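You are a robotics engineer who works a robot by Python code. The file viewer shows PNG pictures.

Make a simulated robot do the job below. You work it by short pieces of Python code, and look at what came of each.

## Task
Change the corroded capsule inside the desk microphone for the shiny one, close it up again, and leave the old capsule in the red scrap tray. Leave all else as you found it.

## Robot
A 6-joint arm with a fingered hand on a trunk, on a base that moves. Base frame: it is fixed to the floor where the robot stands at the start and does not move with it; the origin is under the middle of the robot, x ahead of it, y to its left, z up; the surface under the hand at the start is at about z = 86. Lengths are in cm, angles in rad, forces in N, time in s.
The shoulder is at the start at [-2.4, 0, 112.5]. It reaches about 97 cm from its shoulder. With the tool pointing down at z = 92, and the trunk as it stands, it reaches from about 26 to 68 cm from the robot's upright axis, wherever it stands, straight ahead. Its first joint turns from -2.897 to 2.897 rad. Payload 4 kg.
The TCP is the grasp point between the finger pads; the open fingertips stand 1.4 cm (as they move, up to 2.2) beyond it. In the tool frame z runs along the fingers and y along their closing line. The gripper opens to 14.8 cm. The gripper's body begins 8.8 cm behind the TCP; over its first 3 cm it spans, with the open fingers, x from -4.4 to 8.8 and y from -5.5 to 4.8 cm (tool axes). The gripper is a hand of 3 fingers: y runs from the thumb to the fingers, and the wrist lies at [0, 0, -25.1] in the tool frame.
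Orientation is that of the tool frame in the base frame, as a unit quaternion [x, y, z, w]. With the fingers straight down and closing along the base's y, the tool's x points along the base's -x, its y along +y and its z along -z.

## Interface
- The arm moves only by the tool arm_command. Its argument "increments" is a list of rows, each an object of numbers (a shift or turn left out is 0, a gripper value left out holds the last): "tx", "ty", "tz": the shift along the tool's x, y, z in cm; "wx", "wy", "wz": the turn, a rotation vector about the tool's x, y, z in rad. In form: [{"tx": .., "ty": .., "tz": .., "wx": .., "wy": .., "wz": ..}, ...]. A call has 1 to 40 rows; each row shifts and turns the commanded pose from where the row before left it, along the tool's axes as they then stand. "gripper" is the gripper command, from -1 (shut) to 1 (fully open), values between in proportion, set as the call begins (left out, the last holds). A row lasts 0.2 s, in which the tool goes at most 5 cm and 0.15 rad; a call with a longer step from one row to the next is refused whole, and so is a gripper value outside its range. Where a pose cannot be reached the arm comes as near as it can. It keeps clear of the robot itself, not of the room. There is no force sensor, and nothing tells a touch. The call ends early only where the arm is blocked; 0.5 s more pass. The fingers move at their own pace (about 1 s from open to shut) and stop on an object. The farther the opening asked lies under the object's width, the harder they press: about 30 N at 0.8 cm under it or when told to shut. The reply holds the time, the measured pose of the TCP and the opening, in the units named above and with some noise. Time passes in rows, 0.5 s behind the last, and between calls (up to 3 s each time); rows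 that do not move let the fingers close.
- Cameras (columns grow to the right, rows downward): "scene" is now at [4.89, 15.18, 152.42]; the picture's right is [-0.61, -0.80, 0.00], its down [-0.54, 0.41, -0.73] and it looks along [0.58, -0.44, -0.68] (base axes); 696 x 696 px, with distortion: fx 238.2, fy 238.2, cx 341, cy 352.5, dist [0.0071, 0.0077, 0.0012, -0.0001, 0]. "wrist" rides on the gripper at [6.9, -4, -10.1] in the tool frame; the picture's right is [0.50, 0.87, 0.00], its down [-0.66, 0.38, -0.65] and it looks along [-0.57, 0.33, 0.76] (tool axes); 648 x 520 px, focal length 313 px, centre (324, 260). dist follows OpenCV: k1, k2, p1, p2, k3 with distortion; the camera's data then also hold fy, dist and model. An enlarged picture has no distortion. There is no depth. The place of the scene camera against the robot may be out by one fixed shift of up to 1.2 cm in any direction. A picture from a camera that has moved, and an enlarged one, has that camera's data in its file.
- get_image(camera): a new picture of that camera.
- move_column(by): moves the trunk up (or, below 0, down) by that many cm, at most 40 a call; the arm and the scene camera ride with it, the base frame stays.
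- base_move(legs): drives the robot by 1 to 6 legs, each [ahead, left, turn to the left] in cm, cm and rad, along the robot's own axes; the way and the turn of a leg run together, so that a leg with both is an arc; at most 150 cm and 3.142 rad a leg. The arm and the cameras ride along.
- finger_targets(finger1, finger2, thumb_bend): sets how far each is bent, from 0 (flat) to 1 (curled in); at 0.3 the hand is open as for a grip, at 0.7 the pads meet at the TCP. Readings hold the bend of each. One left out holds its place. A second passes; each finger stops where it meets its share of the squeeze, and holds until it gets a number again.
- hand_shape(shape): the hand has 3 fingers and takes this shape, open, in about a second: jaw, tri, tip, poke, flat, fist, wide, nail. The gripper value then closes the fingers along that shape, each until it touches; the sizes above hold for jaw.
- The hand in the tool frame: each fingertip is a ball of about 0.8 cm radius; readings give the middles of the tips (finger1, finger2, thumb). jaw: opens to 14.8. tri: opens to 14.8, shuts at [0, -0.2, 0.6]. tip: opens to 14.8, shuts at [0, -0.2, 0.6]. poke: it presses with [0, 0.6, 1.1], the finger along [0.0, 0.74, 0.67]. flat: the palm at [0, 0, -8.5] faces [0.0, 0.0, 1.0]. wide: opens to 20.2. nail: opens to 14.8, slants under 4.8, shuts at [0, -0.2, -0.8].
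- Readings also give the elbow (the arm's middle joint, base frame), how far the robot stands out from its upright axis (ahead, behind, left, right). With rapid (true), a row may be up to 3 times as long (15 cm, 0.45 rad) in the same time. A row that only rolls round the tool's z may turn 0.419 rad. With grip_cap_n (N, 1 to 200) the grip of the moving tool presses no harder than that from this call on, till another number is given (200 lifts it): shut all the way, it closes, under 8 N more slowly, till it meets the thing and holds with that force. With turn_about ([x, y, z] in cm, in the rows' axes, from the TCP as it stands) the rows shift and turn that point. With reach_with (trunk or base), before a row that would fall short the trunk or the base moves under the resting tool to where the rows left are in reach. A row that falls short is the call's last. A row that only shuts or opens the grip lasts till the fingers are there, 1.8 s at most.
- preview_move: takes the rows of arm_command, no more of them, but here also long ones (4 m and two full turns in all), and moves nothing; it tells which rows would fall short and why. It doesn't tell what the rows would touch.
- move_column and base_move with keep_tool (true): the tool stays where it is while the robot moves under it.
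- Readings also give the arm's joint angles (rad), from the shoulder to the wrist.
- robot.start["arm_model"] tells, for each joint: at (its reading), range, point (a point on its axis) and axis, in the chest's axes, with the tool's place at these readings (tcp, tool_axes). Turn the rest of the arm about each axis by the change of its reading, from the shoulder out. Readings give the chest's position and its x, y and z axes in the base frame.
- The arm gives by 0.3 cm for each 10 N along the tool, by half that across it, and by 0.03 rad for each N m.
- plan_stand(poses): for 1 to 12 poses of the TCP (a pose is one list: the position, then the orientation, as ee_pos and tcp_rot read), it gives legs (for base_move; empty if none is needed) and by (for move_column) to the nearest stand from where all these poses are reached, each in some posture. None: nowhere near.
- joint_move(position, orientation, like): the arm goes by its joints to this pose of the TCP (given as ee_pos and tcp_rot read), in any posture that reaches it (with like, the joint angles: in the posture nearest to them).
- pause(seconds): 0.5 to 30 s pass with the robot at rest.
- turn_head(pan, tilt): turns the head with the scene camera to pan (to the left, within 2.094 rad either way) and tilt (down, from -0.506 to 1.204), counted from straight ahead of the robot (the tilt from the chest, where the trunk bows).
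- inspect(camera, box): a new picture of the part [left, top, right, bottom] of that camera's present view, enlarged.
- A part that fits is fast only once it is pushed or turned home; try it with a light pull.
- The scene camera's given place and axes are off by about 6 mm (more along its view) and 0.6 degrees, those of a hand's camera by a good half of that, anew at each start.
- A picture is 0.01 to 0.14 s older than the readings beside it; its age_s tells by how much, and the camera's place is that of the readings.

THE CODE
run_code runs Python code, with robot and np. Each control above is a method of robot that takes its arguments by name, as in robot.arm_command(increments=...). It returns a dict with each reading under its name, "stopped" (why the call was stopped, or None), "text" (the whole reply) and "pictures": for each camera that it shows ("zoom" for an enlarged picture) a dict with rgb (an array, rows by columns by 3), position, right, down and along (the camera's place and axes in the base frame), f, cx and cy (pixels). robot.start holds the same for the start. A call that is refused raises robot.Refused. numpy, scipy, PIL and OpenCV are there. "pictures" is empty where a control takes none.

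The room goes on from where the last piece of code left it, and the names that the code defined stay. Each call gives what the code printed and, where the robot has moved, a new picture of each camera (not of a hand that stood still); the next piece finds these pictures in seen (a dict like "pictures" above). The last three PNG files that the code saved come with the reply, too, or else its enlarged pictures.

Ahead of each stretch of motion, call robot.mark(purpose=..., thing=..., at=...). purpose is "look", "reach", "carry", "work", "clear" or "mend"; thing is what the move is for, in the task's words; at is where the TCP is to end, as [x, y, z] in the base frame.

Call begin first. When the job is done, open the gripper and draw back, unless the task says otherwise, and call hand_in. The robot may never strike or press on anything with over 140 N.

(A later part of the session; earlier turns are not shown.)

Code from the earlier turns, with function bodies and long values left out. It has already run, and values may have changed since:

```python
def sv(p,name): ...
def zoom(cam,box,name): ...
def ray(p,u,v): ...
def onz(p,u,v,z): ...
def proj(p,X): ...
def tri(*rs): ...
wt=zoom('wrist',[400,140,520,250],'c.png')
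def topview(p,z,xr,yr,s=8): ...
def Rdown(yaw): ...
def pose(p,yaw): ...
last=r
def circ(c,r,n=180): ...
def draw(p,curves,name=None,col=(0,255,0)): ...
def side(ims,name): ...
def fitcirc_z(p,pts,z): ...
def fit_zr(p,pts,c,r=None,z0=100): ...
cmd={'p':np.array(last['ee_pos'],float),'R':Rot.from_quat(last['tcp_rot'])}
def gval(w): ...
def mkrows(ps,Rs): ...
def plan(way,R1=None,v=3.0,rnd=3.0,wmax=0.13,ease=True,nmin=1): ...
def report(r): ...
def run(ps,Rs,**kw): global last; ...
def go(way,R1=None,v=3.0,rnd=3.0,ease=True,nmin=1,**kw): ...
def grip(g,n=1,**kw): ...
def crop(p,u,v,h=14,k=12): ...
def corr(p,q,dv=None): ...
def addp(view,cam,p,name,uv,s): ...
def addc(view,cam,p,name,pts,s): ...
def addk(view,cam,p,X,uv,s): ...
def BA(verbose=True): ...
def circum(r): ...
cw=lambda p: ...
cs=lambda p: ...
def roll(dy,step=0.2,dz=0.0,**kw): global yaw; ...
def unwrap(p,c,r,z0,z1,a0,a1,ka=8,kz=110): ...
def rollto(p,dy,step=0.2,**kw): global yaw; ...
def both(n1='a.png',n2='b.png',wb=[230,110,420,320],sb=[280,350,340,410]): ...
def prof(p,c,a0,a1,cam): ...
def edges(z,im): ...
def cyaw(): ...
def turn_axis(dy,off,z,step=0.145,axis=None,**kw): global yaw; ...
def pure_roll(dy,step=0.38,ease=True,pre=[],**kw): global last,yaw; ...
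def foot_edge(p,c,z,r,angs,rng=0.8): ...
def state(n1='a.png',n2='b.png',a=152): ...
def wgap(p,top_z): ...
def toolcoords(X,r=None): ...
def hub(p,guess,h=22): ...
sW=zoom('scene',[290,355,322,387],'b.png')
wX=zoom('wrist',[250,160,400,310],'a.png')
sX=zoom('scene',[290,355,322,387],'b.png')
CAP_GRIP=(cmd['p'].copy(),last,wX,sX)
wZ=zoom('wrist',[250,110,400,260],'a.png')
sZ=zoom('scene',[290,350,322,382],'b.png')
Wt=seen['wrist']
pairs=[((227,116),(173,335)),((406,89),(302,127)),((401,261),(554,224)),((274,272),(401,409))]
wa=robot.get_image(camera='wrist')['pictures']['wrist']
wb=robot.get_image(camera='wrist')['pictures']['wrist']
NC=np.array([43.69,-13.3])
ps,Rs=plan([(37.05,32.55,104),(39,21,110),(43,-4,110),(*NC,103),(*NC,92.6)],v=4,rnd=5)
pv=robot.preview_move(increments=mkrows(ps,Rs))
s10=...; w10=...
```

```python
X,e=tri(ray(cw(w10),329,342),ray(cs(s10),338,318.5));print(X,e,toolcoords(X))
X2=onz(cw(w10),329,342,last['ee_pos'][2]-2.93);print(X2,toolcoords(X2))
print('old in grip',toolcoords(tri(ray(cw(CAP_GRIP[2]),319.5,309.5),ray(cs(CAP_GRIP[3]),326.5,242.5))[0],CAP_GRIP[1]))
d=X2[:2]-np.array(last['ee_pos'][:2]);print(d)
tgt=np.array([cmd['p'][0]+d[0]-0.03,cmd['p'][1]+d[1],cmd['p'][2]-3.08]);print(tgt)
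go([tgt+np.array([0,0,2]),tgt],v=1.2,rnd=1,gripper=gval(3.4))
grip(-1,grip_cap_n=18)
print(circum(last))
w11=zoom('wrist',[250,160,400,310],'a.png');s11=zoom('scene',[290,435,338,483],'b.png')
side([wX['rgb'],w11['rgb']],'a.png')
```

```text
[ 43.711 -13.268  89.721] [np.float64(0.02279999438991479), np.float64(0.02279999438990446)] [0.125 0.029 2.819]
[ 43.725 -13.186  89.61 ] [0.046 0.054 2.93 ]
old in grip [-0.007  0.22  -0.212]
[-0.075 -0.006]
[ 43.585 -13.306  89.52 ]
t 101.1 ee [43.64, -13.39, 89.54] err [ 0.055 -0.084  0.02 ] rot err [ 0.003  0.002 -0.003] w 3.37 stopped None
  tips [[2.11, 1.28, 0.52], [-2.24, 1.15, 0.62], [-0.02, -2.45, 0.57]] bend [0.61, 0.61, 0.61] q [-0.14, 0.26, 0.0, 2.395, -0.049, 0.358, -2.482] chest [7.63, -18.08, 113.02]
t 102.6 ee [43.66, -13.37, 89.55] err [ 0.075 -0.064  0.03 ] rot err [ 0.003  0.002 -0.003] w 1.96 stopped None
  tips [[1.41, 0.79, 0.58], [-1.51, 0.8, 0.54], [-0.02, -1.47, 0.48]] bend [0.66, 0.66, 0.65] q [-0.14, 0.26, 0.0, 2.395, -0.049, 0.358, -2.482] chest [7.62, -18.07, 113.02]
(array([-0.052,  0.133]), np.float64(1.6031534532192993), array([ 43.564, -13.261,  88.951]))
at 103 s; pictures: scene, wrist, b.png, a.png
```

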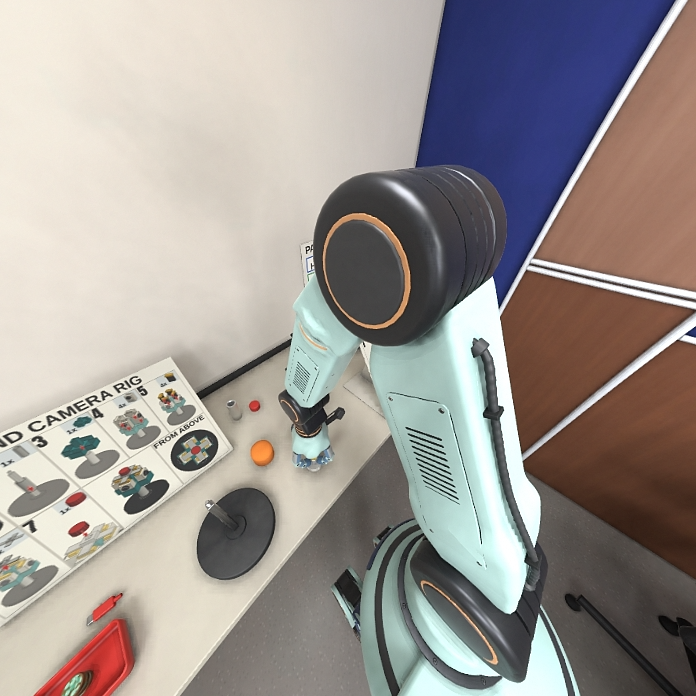

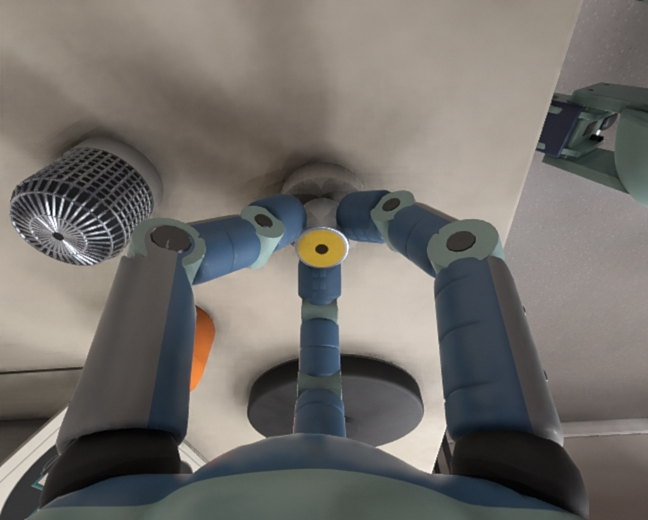

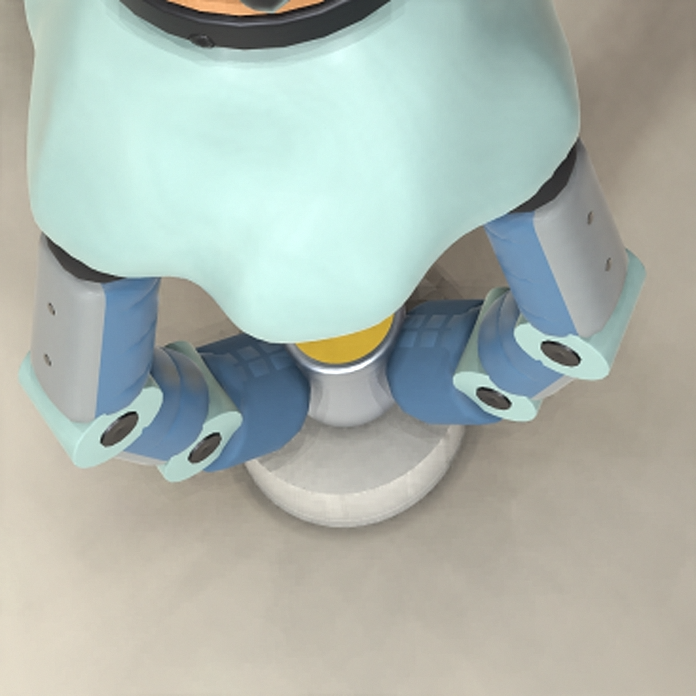

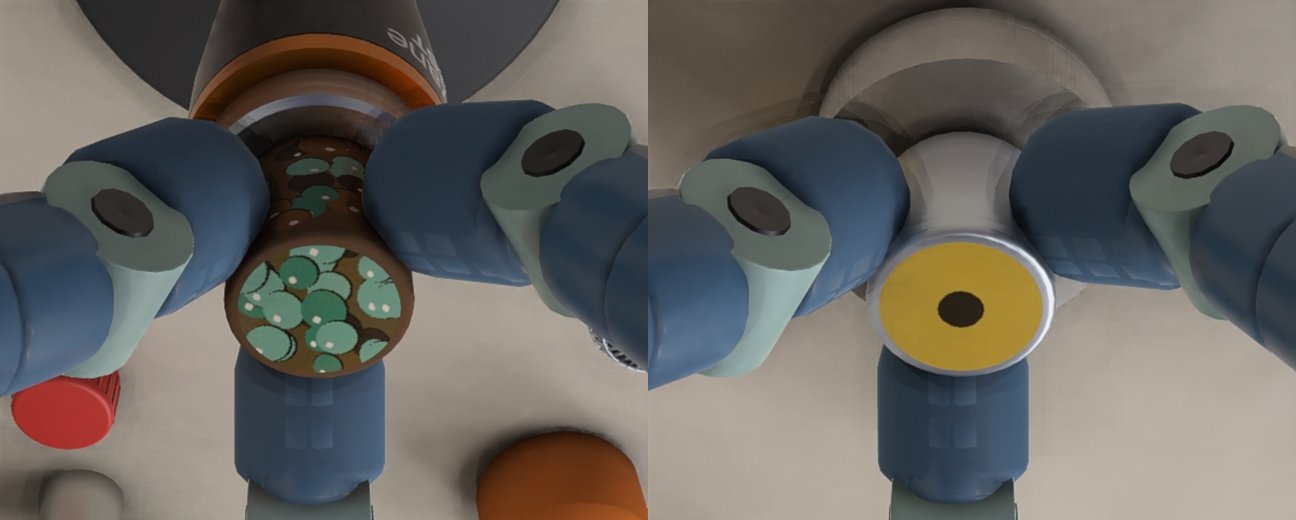

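```python
robot.mark(purpose='carry',thing='shiny capsule',at=[63.06,-23.55,101.85])
go([cmd['p']+np.array([0,0,2.2])],v=0.55,ease=False)
w12=zoom('wrist',[250,130,400,280],'a.png')
```

```text
t 104.1 ee [43.65, -13.38, 91.67] err [ 0.065 -0.074 -0.05 ] rot err [ 0.002  0.001 -0.003] w 1.96 stopped None
  tips [[1.41, 0.79, 0.58], [-1.51, 0.8, 0.54], [-0.02, -1.47, 0.48]] bend [0.66, 0.66, 0.65] q [-0.143, 0.201, 0.0, 2.388, -0.044, 0.426, -2.484] chest [7.63, -18.07, 113.02]
at 104 s; pictures: scene, wrist, a.png
```

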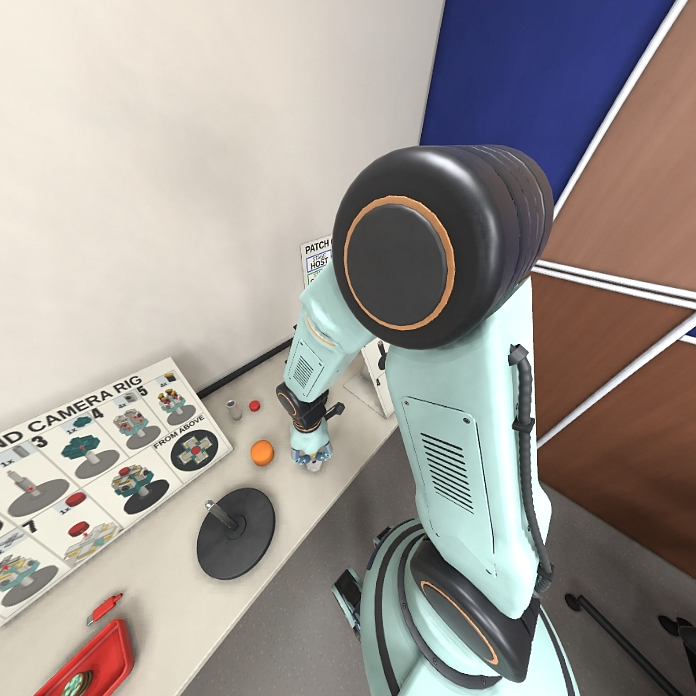

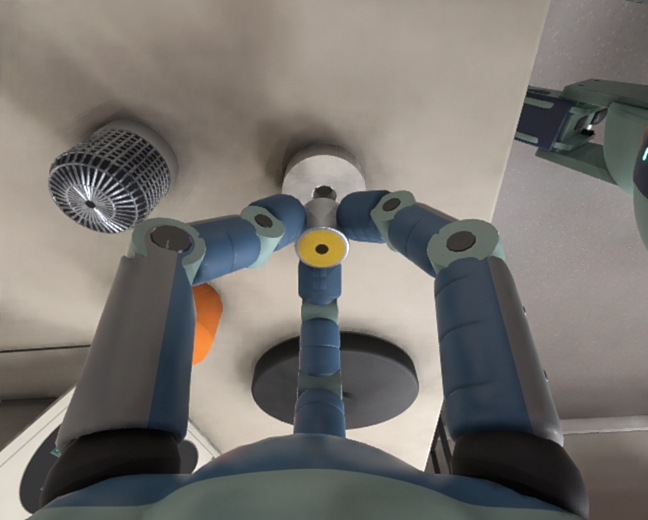

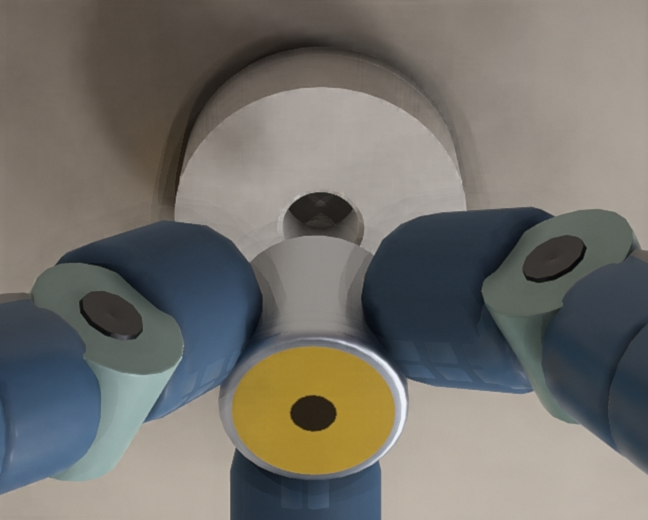

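```python
go([(cmd['p'][0]+1,cmd['p'][1],99),(55,-18,107.2),(63.03,-23.53,107.5),(63.03,-23.53,104.3)],v=3.0,rnd=4)
w13=zoom('wrist',[250,130,400,280],'a.png');s13=zoom('scene',[290,350,322,382],'b.png')
```

```text
t 107.6 ee [63.21, -23.65, 104.34] err [ 0.18 -0.12  0.04] rot err [ 0.003  0.002 -0.003] w 1.92 stopped None
  tips [[1.4, 0.97, 0.53], [-1.51, 0.8, 0.54], [-0.02, -1.47, 0.48]] bend [0.66, 0.65, 0.65] q [0.115, 0.363, 0.0, 1.607, 0.017, 1.042, -2.789] chest [7.62, -18.07, 113.02]
at 108 s; pictures: scene, wrist, a.png, b.png
```

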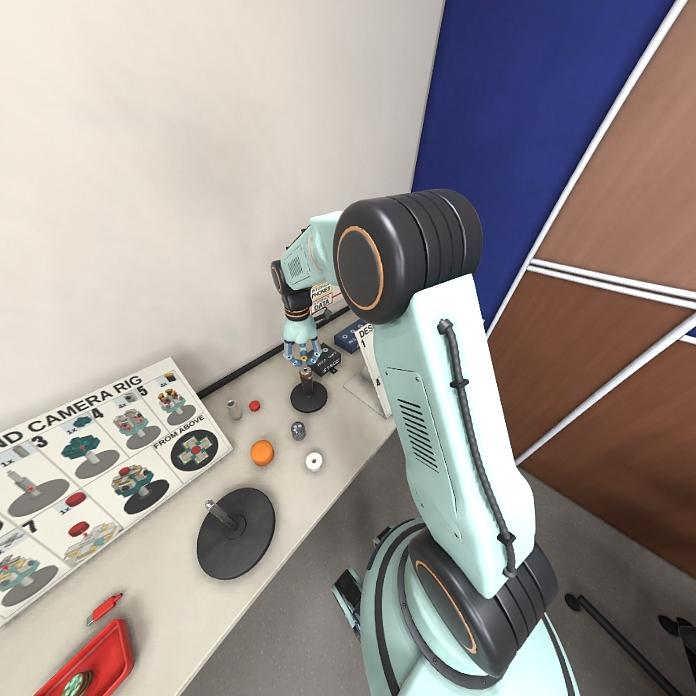

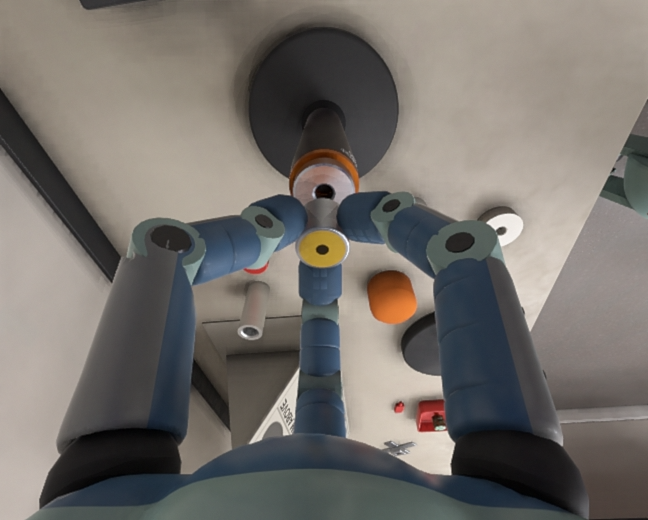

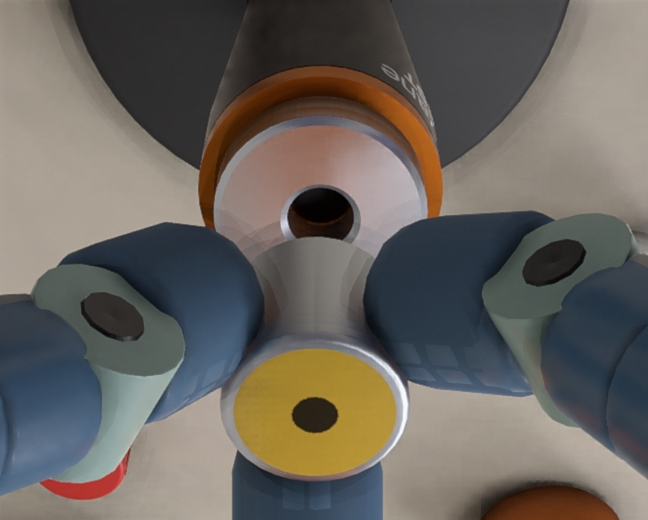

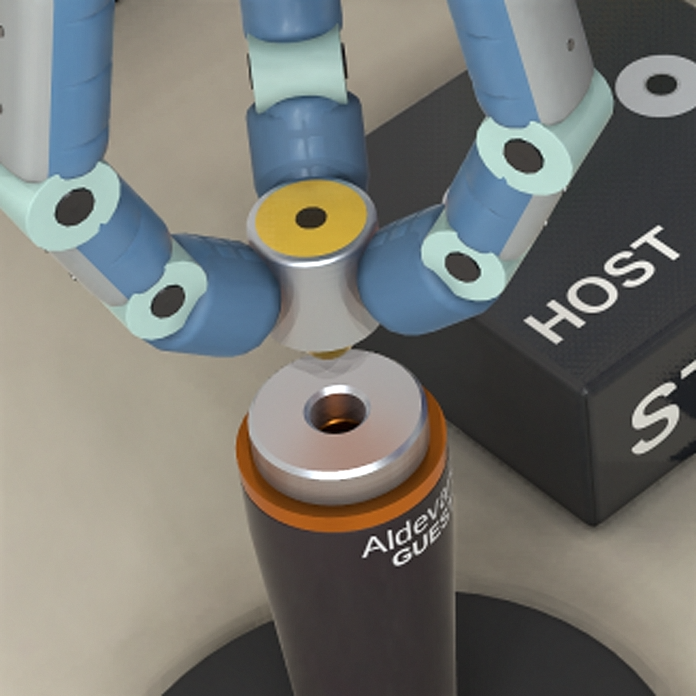

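```python
C,e=tri(ray(cw(w13),315,414.5),ray(cs(s13),311.5,217));print('cap top',C,e)
H,e=tri(ray(cw(w13),321,220),ray(cs(s13),337,410));print('hole',H,e)
print('diff',H-C)
# reference: old capsule on its way out, and new one over its holder
C0,e=tri(ray(cw(wZ),319.5,483),ray(cs(sZ),302,157));H0,e2=tri(ray(cw(wZ),317.5,239.5),ray(cs(sZ),337,410));print('ref old',C0,H0,H0-C0,e,e2)
cur=[circ(C,0.95),circ(C+[0,0,-2.2],1.12),circ(C+[0,0,-3.05],0.42),circ((*C[:2],H[2]),0.62),circ((*C[:2],H[2]),1.58)]
side([draw(cw(w13),cur),draw(cs(s13),cur)],'a.png')
```

```text
cap top [ 63.227 -23.558 104.623] [np.float64(0.029178041246352746), np.float64(0.029178041246354994)]
hole [ 63.127 -23.467  99.784] [np.float64(0.04799291487725961), np.float64(0.04799291487726397)]
diff [-0.1    0.091 -4.838]
ref old [ 63.104 -23.566 106.1  ] [ 63.091 -23.544  99.713] [-0.013  0.023 -6.387] [np.float64(0.06472811369338255), np.float64(0.0647281136934098)] [np.float64(0.042696691822883555), np.float64(0.042696691822887496)]
at 108 s; pictures: a.png
```

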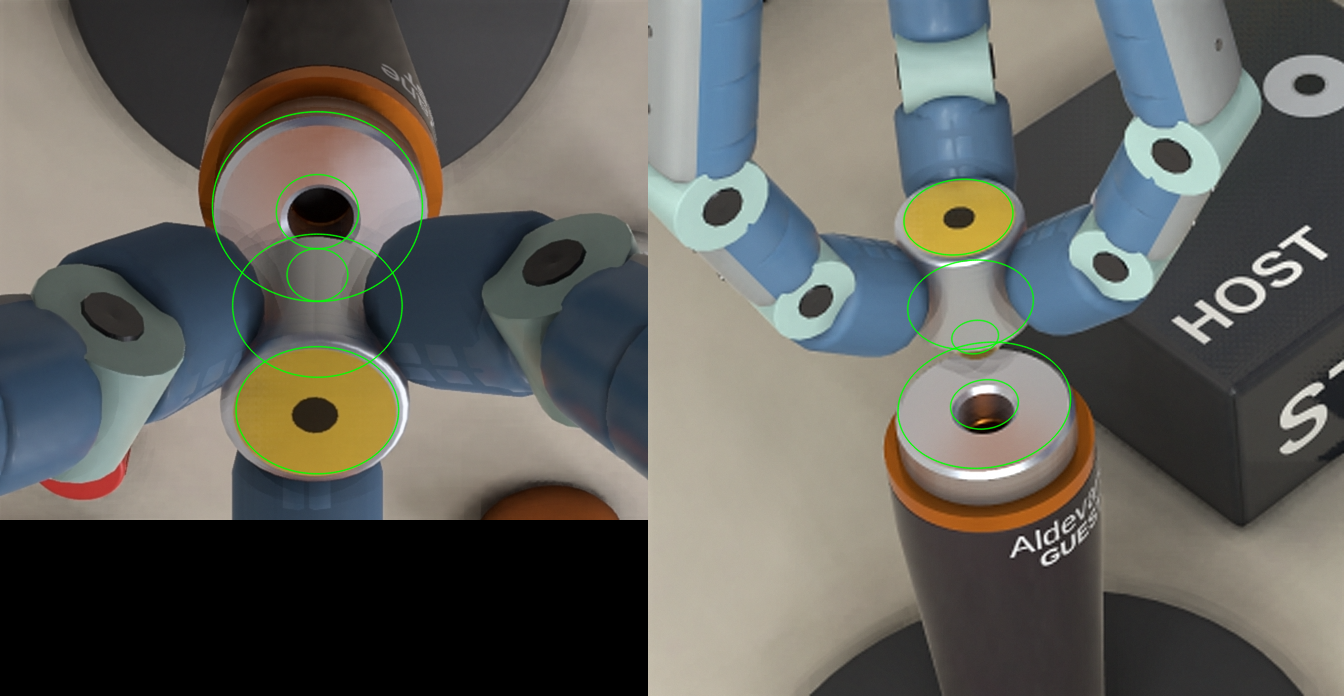

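```python
SX=np.array([63.03-0.09,-23.53+0.075])
go([(*SX,103.4),(*SX,102.15)],v=0.4,rnd=0.3,ease=False)
w14=zoom('wrist',[250,160,400,310],'a.png');s14=zoom('scene',[290,355,322,387],'b.png')
```

```text
t 109.1 ee [62.91, -23.6, 102.16] err [-0.03  -0.145  0.01 ] rot err [-0.001  0.002 -0.003] w 1.92 stopped None
  tips [[1.36, 0.79, 0.46], [-1.51, 0.8, 0.54], [-0.02, -1.47, 0.48]] bend [0.66, 0.65, 0.65] q [0.11, 0.384, 0.0, 1.642, 0.016, 0.983, -2.784] chest [7.65, -18.1, 113.02]
at 109 s; pictures: scene, wrist, a.png, b.png
```

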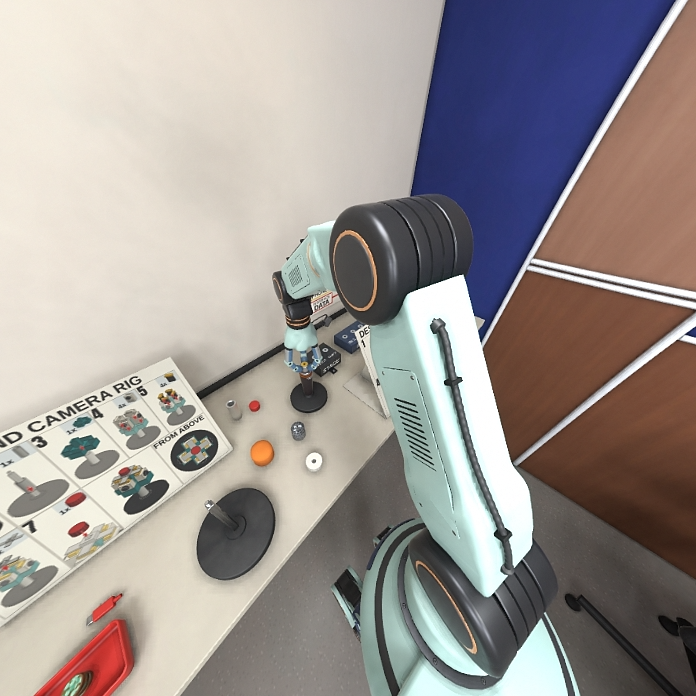

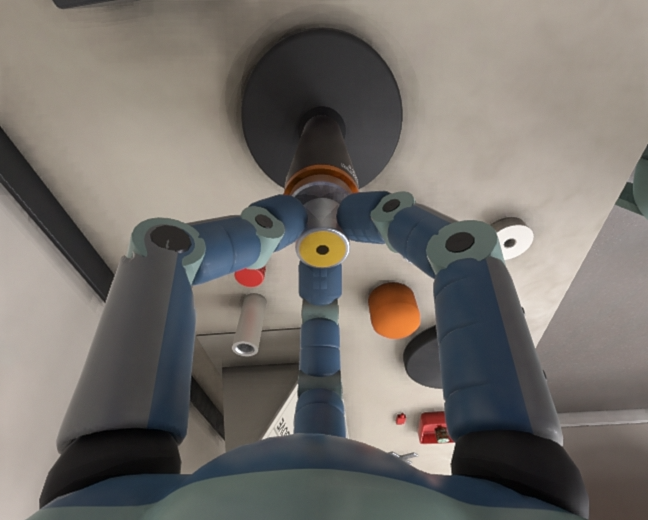

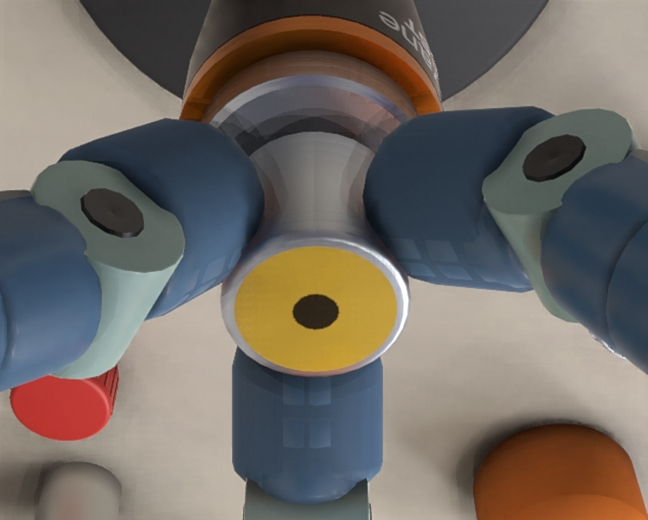

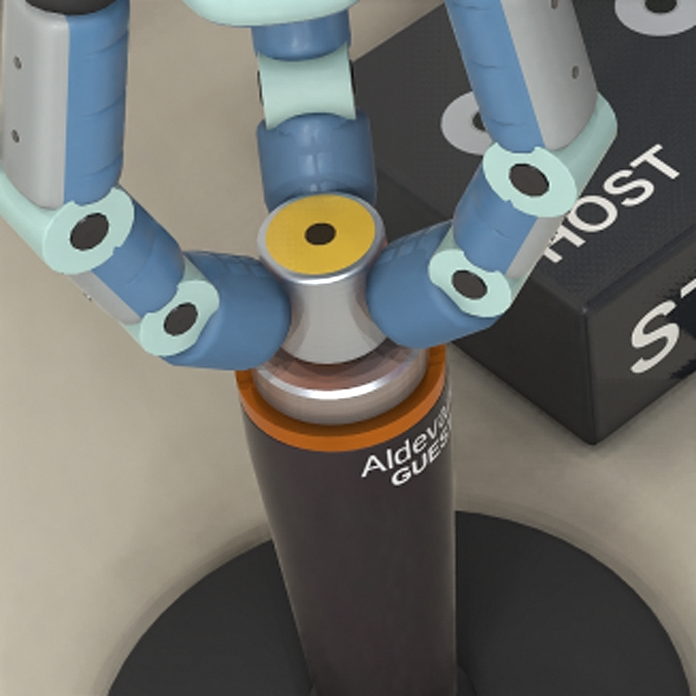

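```python
robot.mark(purpose='work',thing='shiny capsule',at=[63.0,-23.5,101.7])
go([(SX[0]+0.06,SX[1]-0.02,101.3)],v=0.2,ease=False)
w15=zoom('wrist',[250,160,400,310],'a.png');s15=zoom('scene',[290,355,322,387],'b.png')
side([wX['rgb'],w15['rgb']],'a.png');side([sX['rgb'],s15['rgb']],'b.png')
```

```text
t 110.3 ee [63.15, -23.55, 101.67] err [ 0.15  -0.075  0.37 ] rot err [ 0.001 -0.002 -0.003] w 1.96 stopped None
  tips [[1.36, 0.79, 0.46], [-1.51, 0.8, 0.54], [-0.02, -1.47, 0.48]] bend [0.66, 0.66, 0.65] q [0.112, 0.391, 0.0, 1.648, 0.017, 0.97, -2.786] chest [7.59, -18.09, 113.03]
at 110 s; pictures: scene, wrist, a.png, b.png
```

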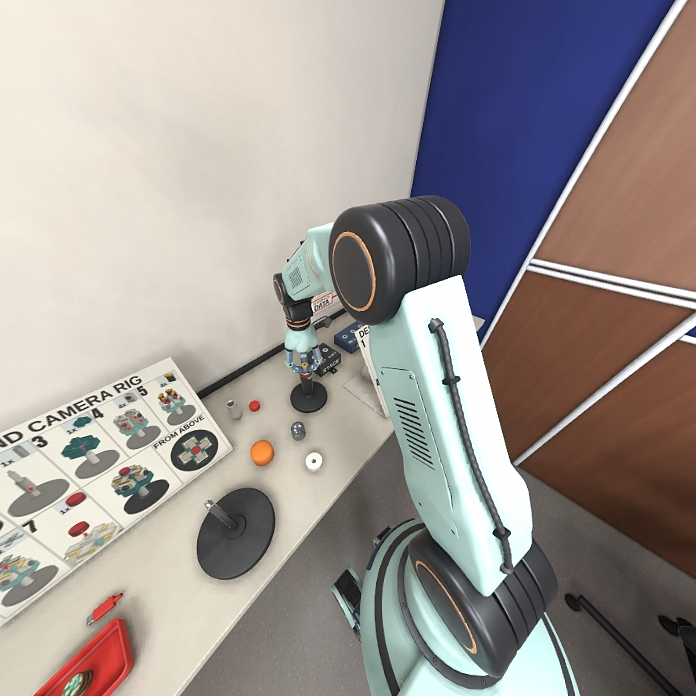

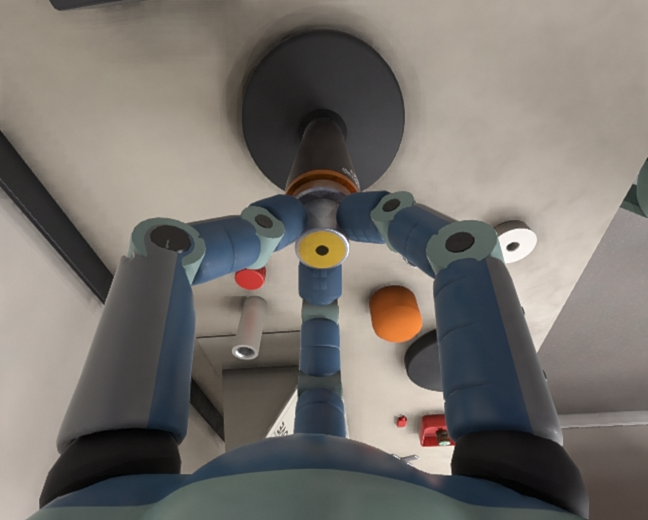

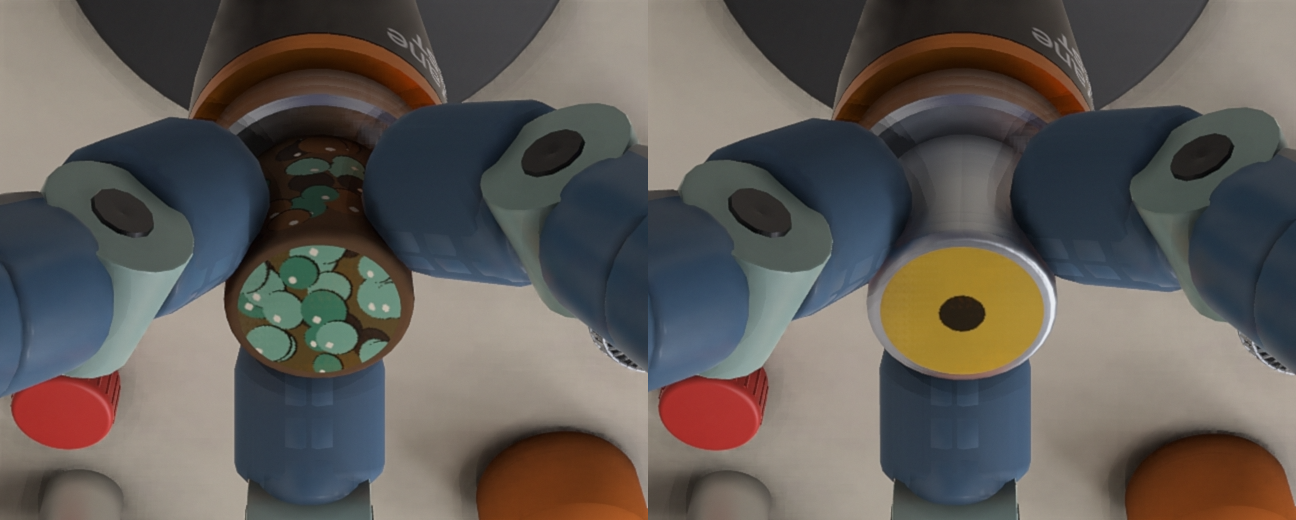

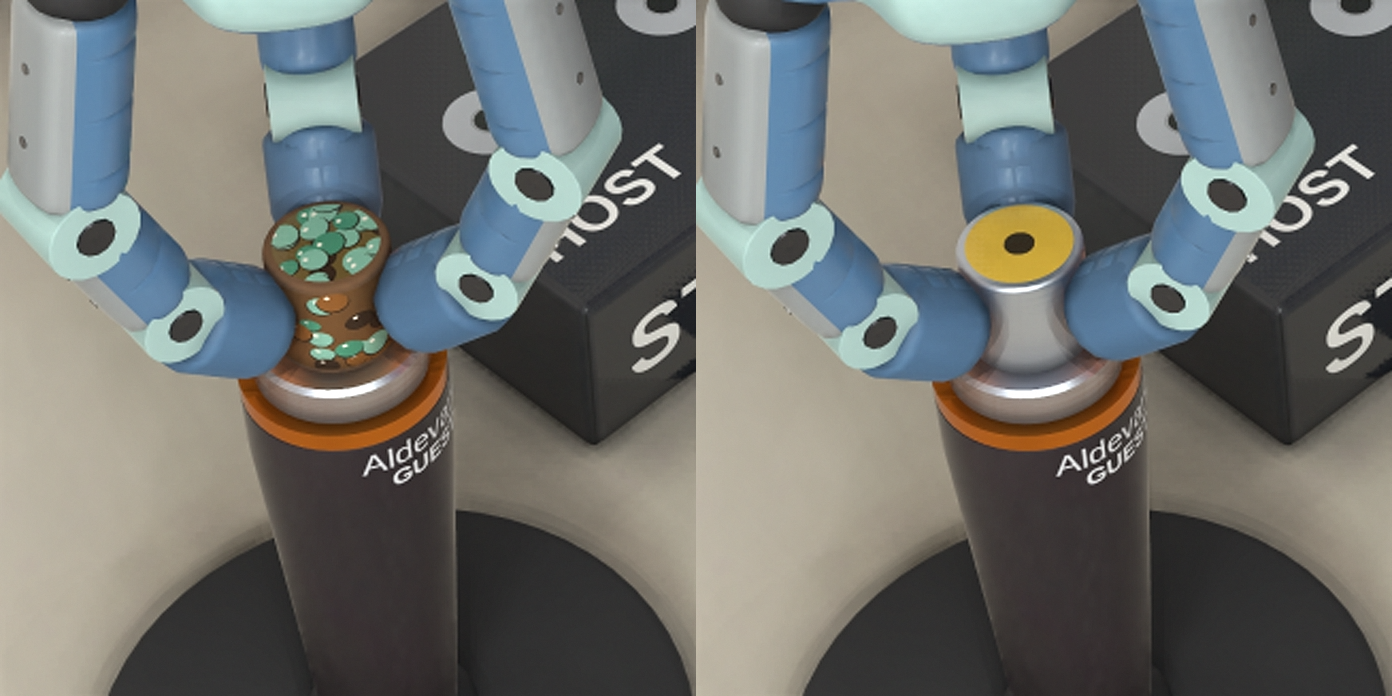

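```python
x,y_=cmd['p'][:2]
zs=[101.15,101.15,101.5,101.7,101.83]
run([np.array([x,y_,z]) for z in zs],[cmd['R']]*len(zs))
w16=zoom('wrist',[250,160,400,310],'a.png');s16=zoom('scene',[290,355,322,387],'b.png')
side([w15['rgb'],w16['rgb']],'a.png');side([s15['rgb'],s16['rgb']],'b.png')
print(hub(s15,(323,243),30),hub(s16,(323,243),30))
```

```text
t 111.5 ee [63.02, -23.62, 101.76] err [ 0.02  -0.145 -0.07 ] rot err [ 0.002  0.001 -0.003] w 1.96 stopped None
  tips [[1.36, 0.79, 0.46], [-1.51, 0.8, 0.54], [-0.02, -1.47, 0.48]] bend [0.66, 0.66, 0.65] q [0.112, 0.389, 0.0, 1.646, 0.017, 0.976, -2.786] chest [7.66, -18.1, 113.01]
[323.225 243.479] [324.408 243.747]
at 112 s; pictures: scene, wrist, a.png, b.png
```

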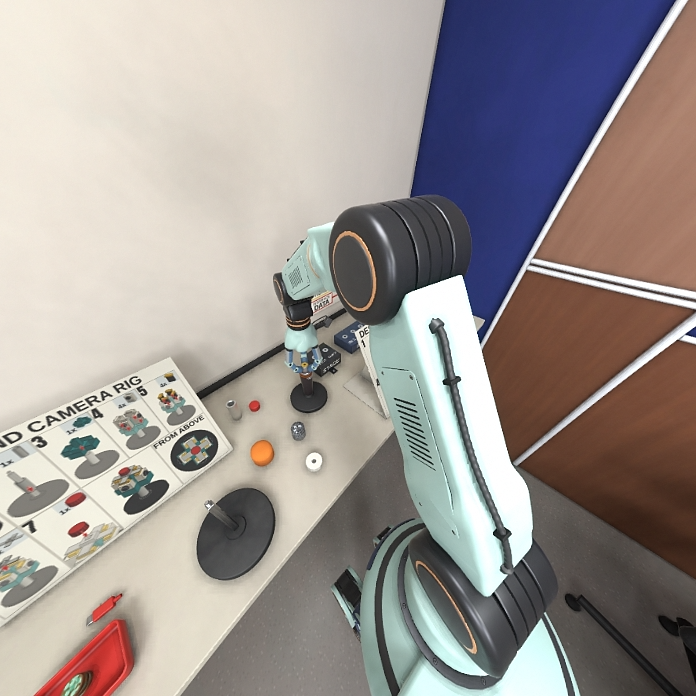

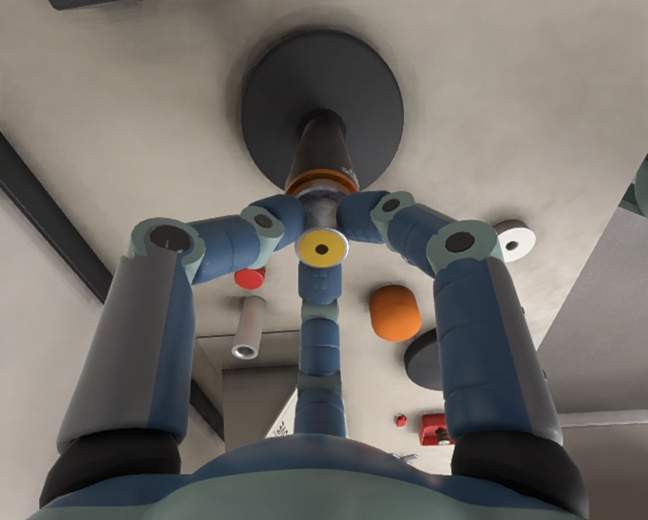

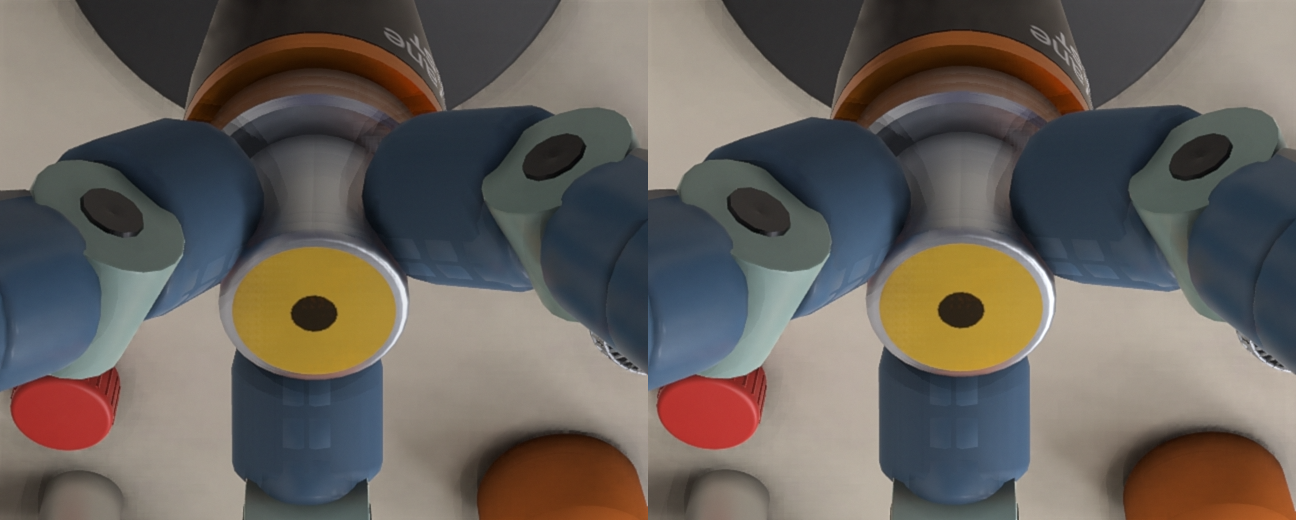

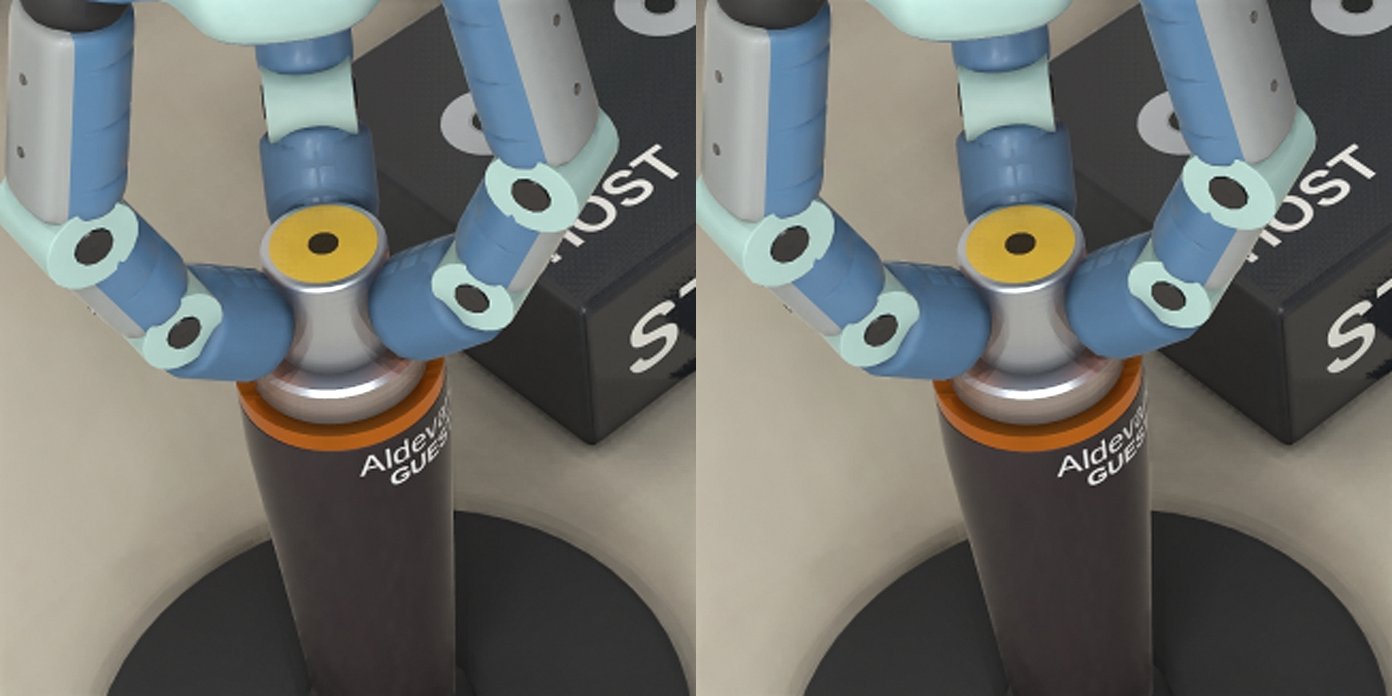

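```python
robot.mark(purpose='clear',thing='shiny capsule',at=[63.0,-23.5,106])
run([cmd['p']+np.array([0,0,-0.1])]*2,[cmd['R']]*2,gripper=gval(5.8))
s17=zoom('scene',[290,355,322,387],'b.png');print(hub(s17,(323,243),30))
side([sW['rgb'],s17['rgb']],'b.png')
robot.mark(purpose='reach',thing='grille of the desk microphone',at=[53.3,-14.25,88.7])
go([(cmd['p'][0],cmd['p'][1],107),(57,-18,107),(53.25,-14.2,101),(53.25,-14.2,92.8)],v=3.0,rnd=3)
w18=zoom('wrist',[230,110,420,320],'a.png')
```

```text
t 112.4 ee [62.9, -23.39, 101.82] err [-0.1    0.085  0.09 ] rot err [ 0.002  0.001 -0.003] w 4.87 stopped None
  tips [[2.67, 1.62, 0.59], [-2.73, 1.47, 0.53], [0.01, -3.25, 0.57]] bend [0.58, 0.58, 0.56] q [0.112, 0.389, 0.0, 1.648, 0.019, 0.976, -2.786] chest [7.62, -18.06, 113.02]
[325.426 242.129]
t 115.6 ee [53.23, -14.31, 92.75] err [-0.02 -0.11 -0.05] rot err [ 0.002  0.001 -0.003] w 5.89 stopped None
  tips [[3.19, 1.81, 0.58], [-3.2, 1.84, 0.59], [-0.04, -3.74, 0.63]] bend [0.54, 0.55, 0.54] q [-0.089, 0.333, 0.0, 2.08, -0.019, 0.599, -2.562] chest [7.62, -18.08, 113.02]
at 116 s; pictures: scene, wrist, b.png, a.png
```

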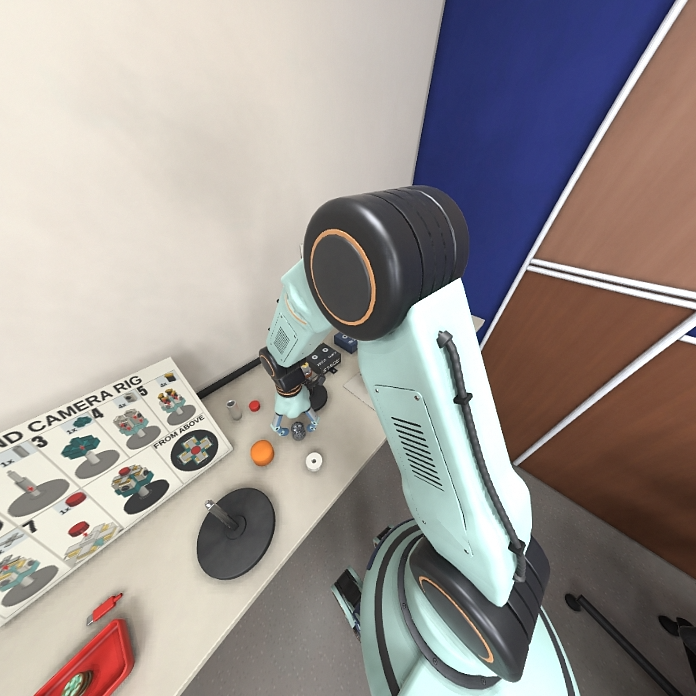

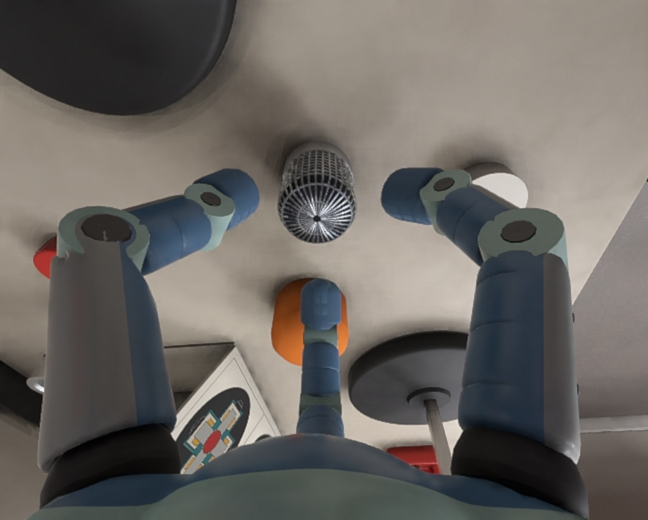

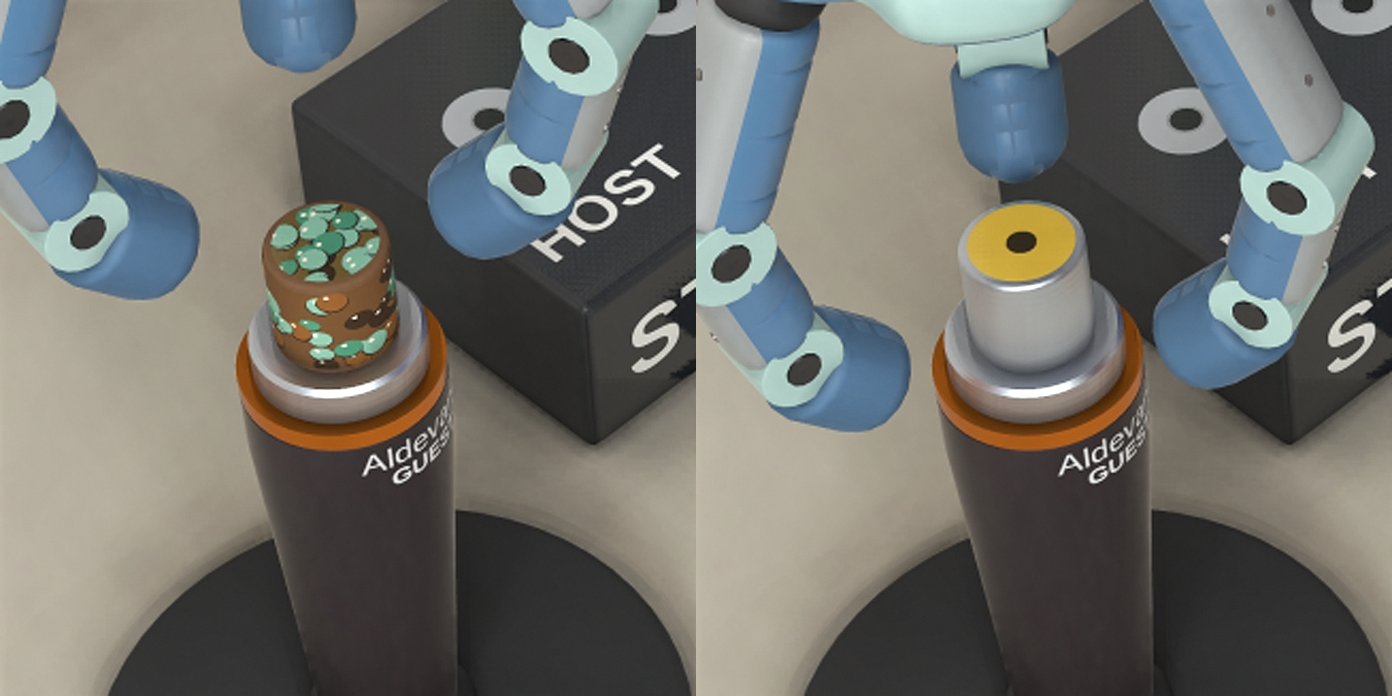

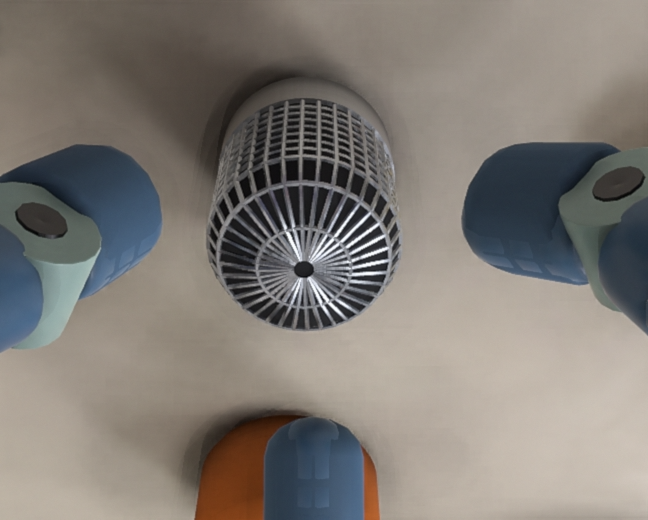

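```python
a=hub(w18,(304,270));X=onz(cw(w18),*a,90.68);d=X[:2]-np.array(last['ee_pos'][:2]);print(a,X,d,toolcoords(X))
tgt=np.array([cmd['p'][0]+d[0],cmd['p'][1]+d[1],88.7])
go([tgt+np.array([0,0,2.5]),tgt],v=1.5,rnd=1,gripper=gval(5.4))
w19=zoom('wrist',[230,110,420,320],'a.png');a=hub(w19,(309,410));print(a,toolcoords(onz(cw(w19),*a,90.68)))
grip(-1,grip_cap_n=15)
print(circum(last))
w20=zoom('wrist',[230,110,420,320],'a.png');print(hub(w20,(309,410)))
side([w19['rgb'],w20['rgb']],'a.png')
```

```text
[303.949 269.701] [ 53.388 -14.15   90.68 ] [0.158 0.16 ] [-0.212 -0.071  2.07 ]
t 117.1 ee [53.41, -14.1, 88.84] err [ 0.002 -0.06   0.14 ] rot err [ 0.002  0.001 -0.003] w 5.35 stopped None
  tips [[2.94, 1.66, 0.63], [-3.06, 1.69, 0.56], [0.02, -3.48, 0.57]] bend [0.56, 0.56, 0.56] q [-0.091, 0.426, 0.0, 2.086, -0.023, 0.501, -2.557] chest [7.62, -18.07, 113.02]
[309.638 412.28 ] [ 0.033 -0.039 -1.84 ]
t 118.4 ee [53.41, -14.1, 88.84] err [ 0.002 -0.06   0.14 ] rot err [ 0.002  0.001 -0.003] w 3.17 stopped None
  tips [[2.1, 1.31, 0.56], [-2.24, 1.3, 0.54], [0.05, -2.18, 0.56]] bend [0.61, 0.61, 0.63] q [-0.091, 0.426, 0.0, 2.086, -0.023, 0.501, -2.557] chest [7.62, -18.07, 113.02]
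(array([-0.068,  0.236]), np.float64(2.418975034337456), array([ 53.23 , -13.931,  88.24 ]))
[322.08  416.889]
at 118 s; pictures: scene, wrist, a.png
```

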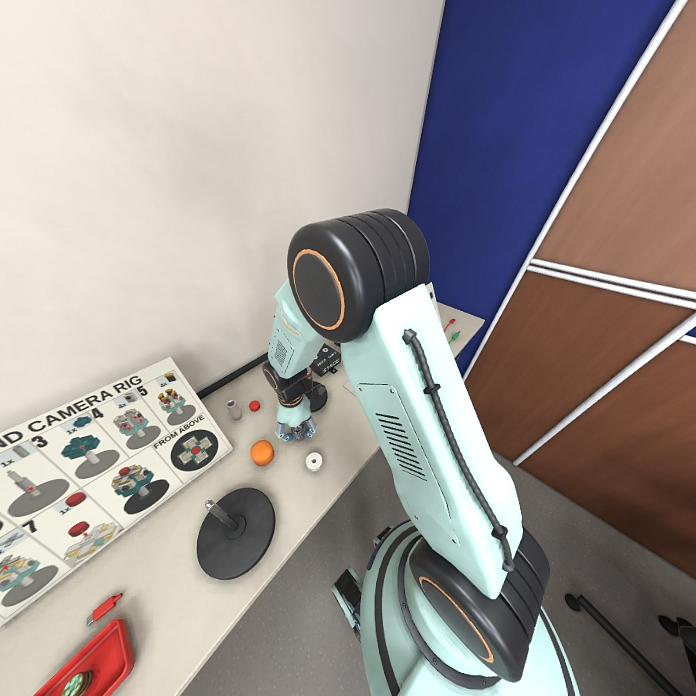

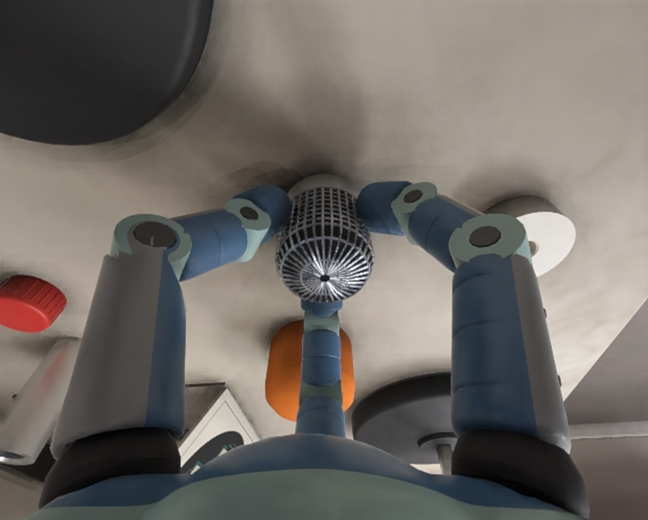

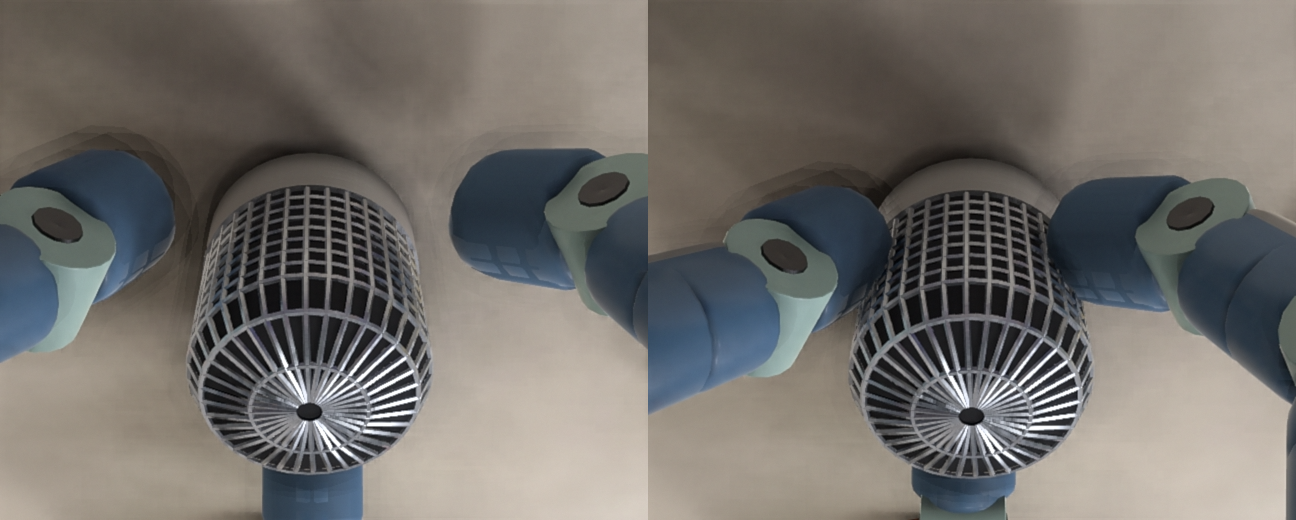

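```python
goff=toolcoords(onz(cw(w20),*hub(w20,(322,417)),90.68))[:2];print(goff)
MIC=np.array([63.05,-23.48])
yaw=np.radians(63);y1=np.radians(71)
T=MIC-Rdown(y1).apply([*goff,0])[:2]-np.array([0.05,-0.04]);print(T)
robot.mark(purpose='carry',thing='grille of the desk microphone',at=[float(T[0]),float(T[1]),102.2])
go([(cmd['p'][0],cmd['p'][1],102),(57.5,-18,108),(*T,108.3),(*T,105.3)],Rdown(y1),v=3.0,rnd=3.5);yaw=y1
w21=zoom('wrist',[230,110,420,320],'a.png');s21=zoom('scene',[287,348,325,386],'b.png')
```

```text
[0.057 0.186]
[ 63.194 -23.446]
t 121.6 ee [63.32, -23.38, 105.36] err [0.126 0.066 0.06 ] rot err [ 0.003 -0.     0.003] w 3.16 stopped None
  tips [[2.1, 1.31, 0.51], [-2.24, 1.3, 0.54], [0.01, -2.09, 0.64]] bend [0.61, 0.61, 0.62] q [0.11, 0.353, 0.0, 1.597, 0.019, 1.059, -2.929] chest [7.62, -18.07, 113.02]
at 122 s; pictures: scene, wrist, a.png, b.png
```

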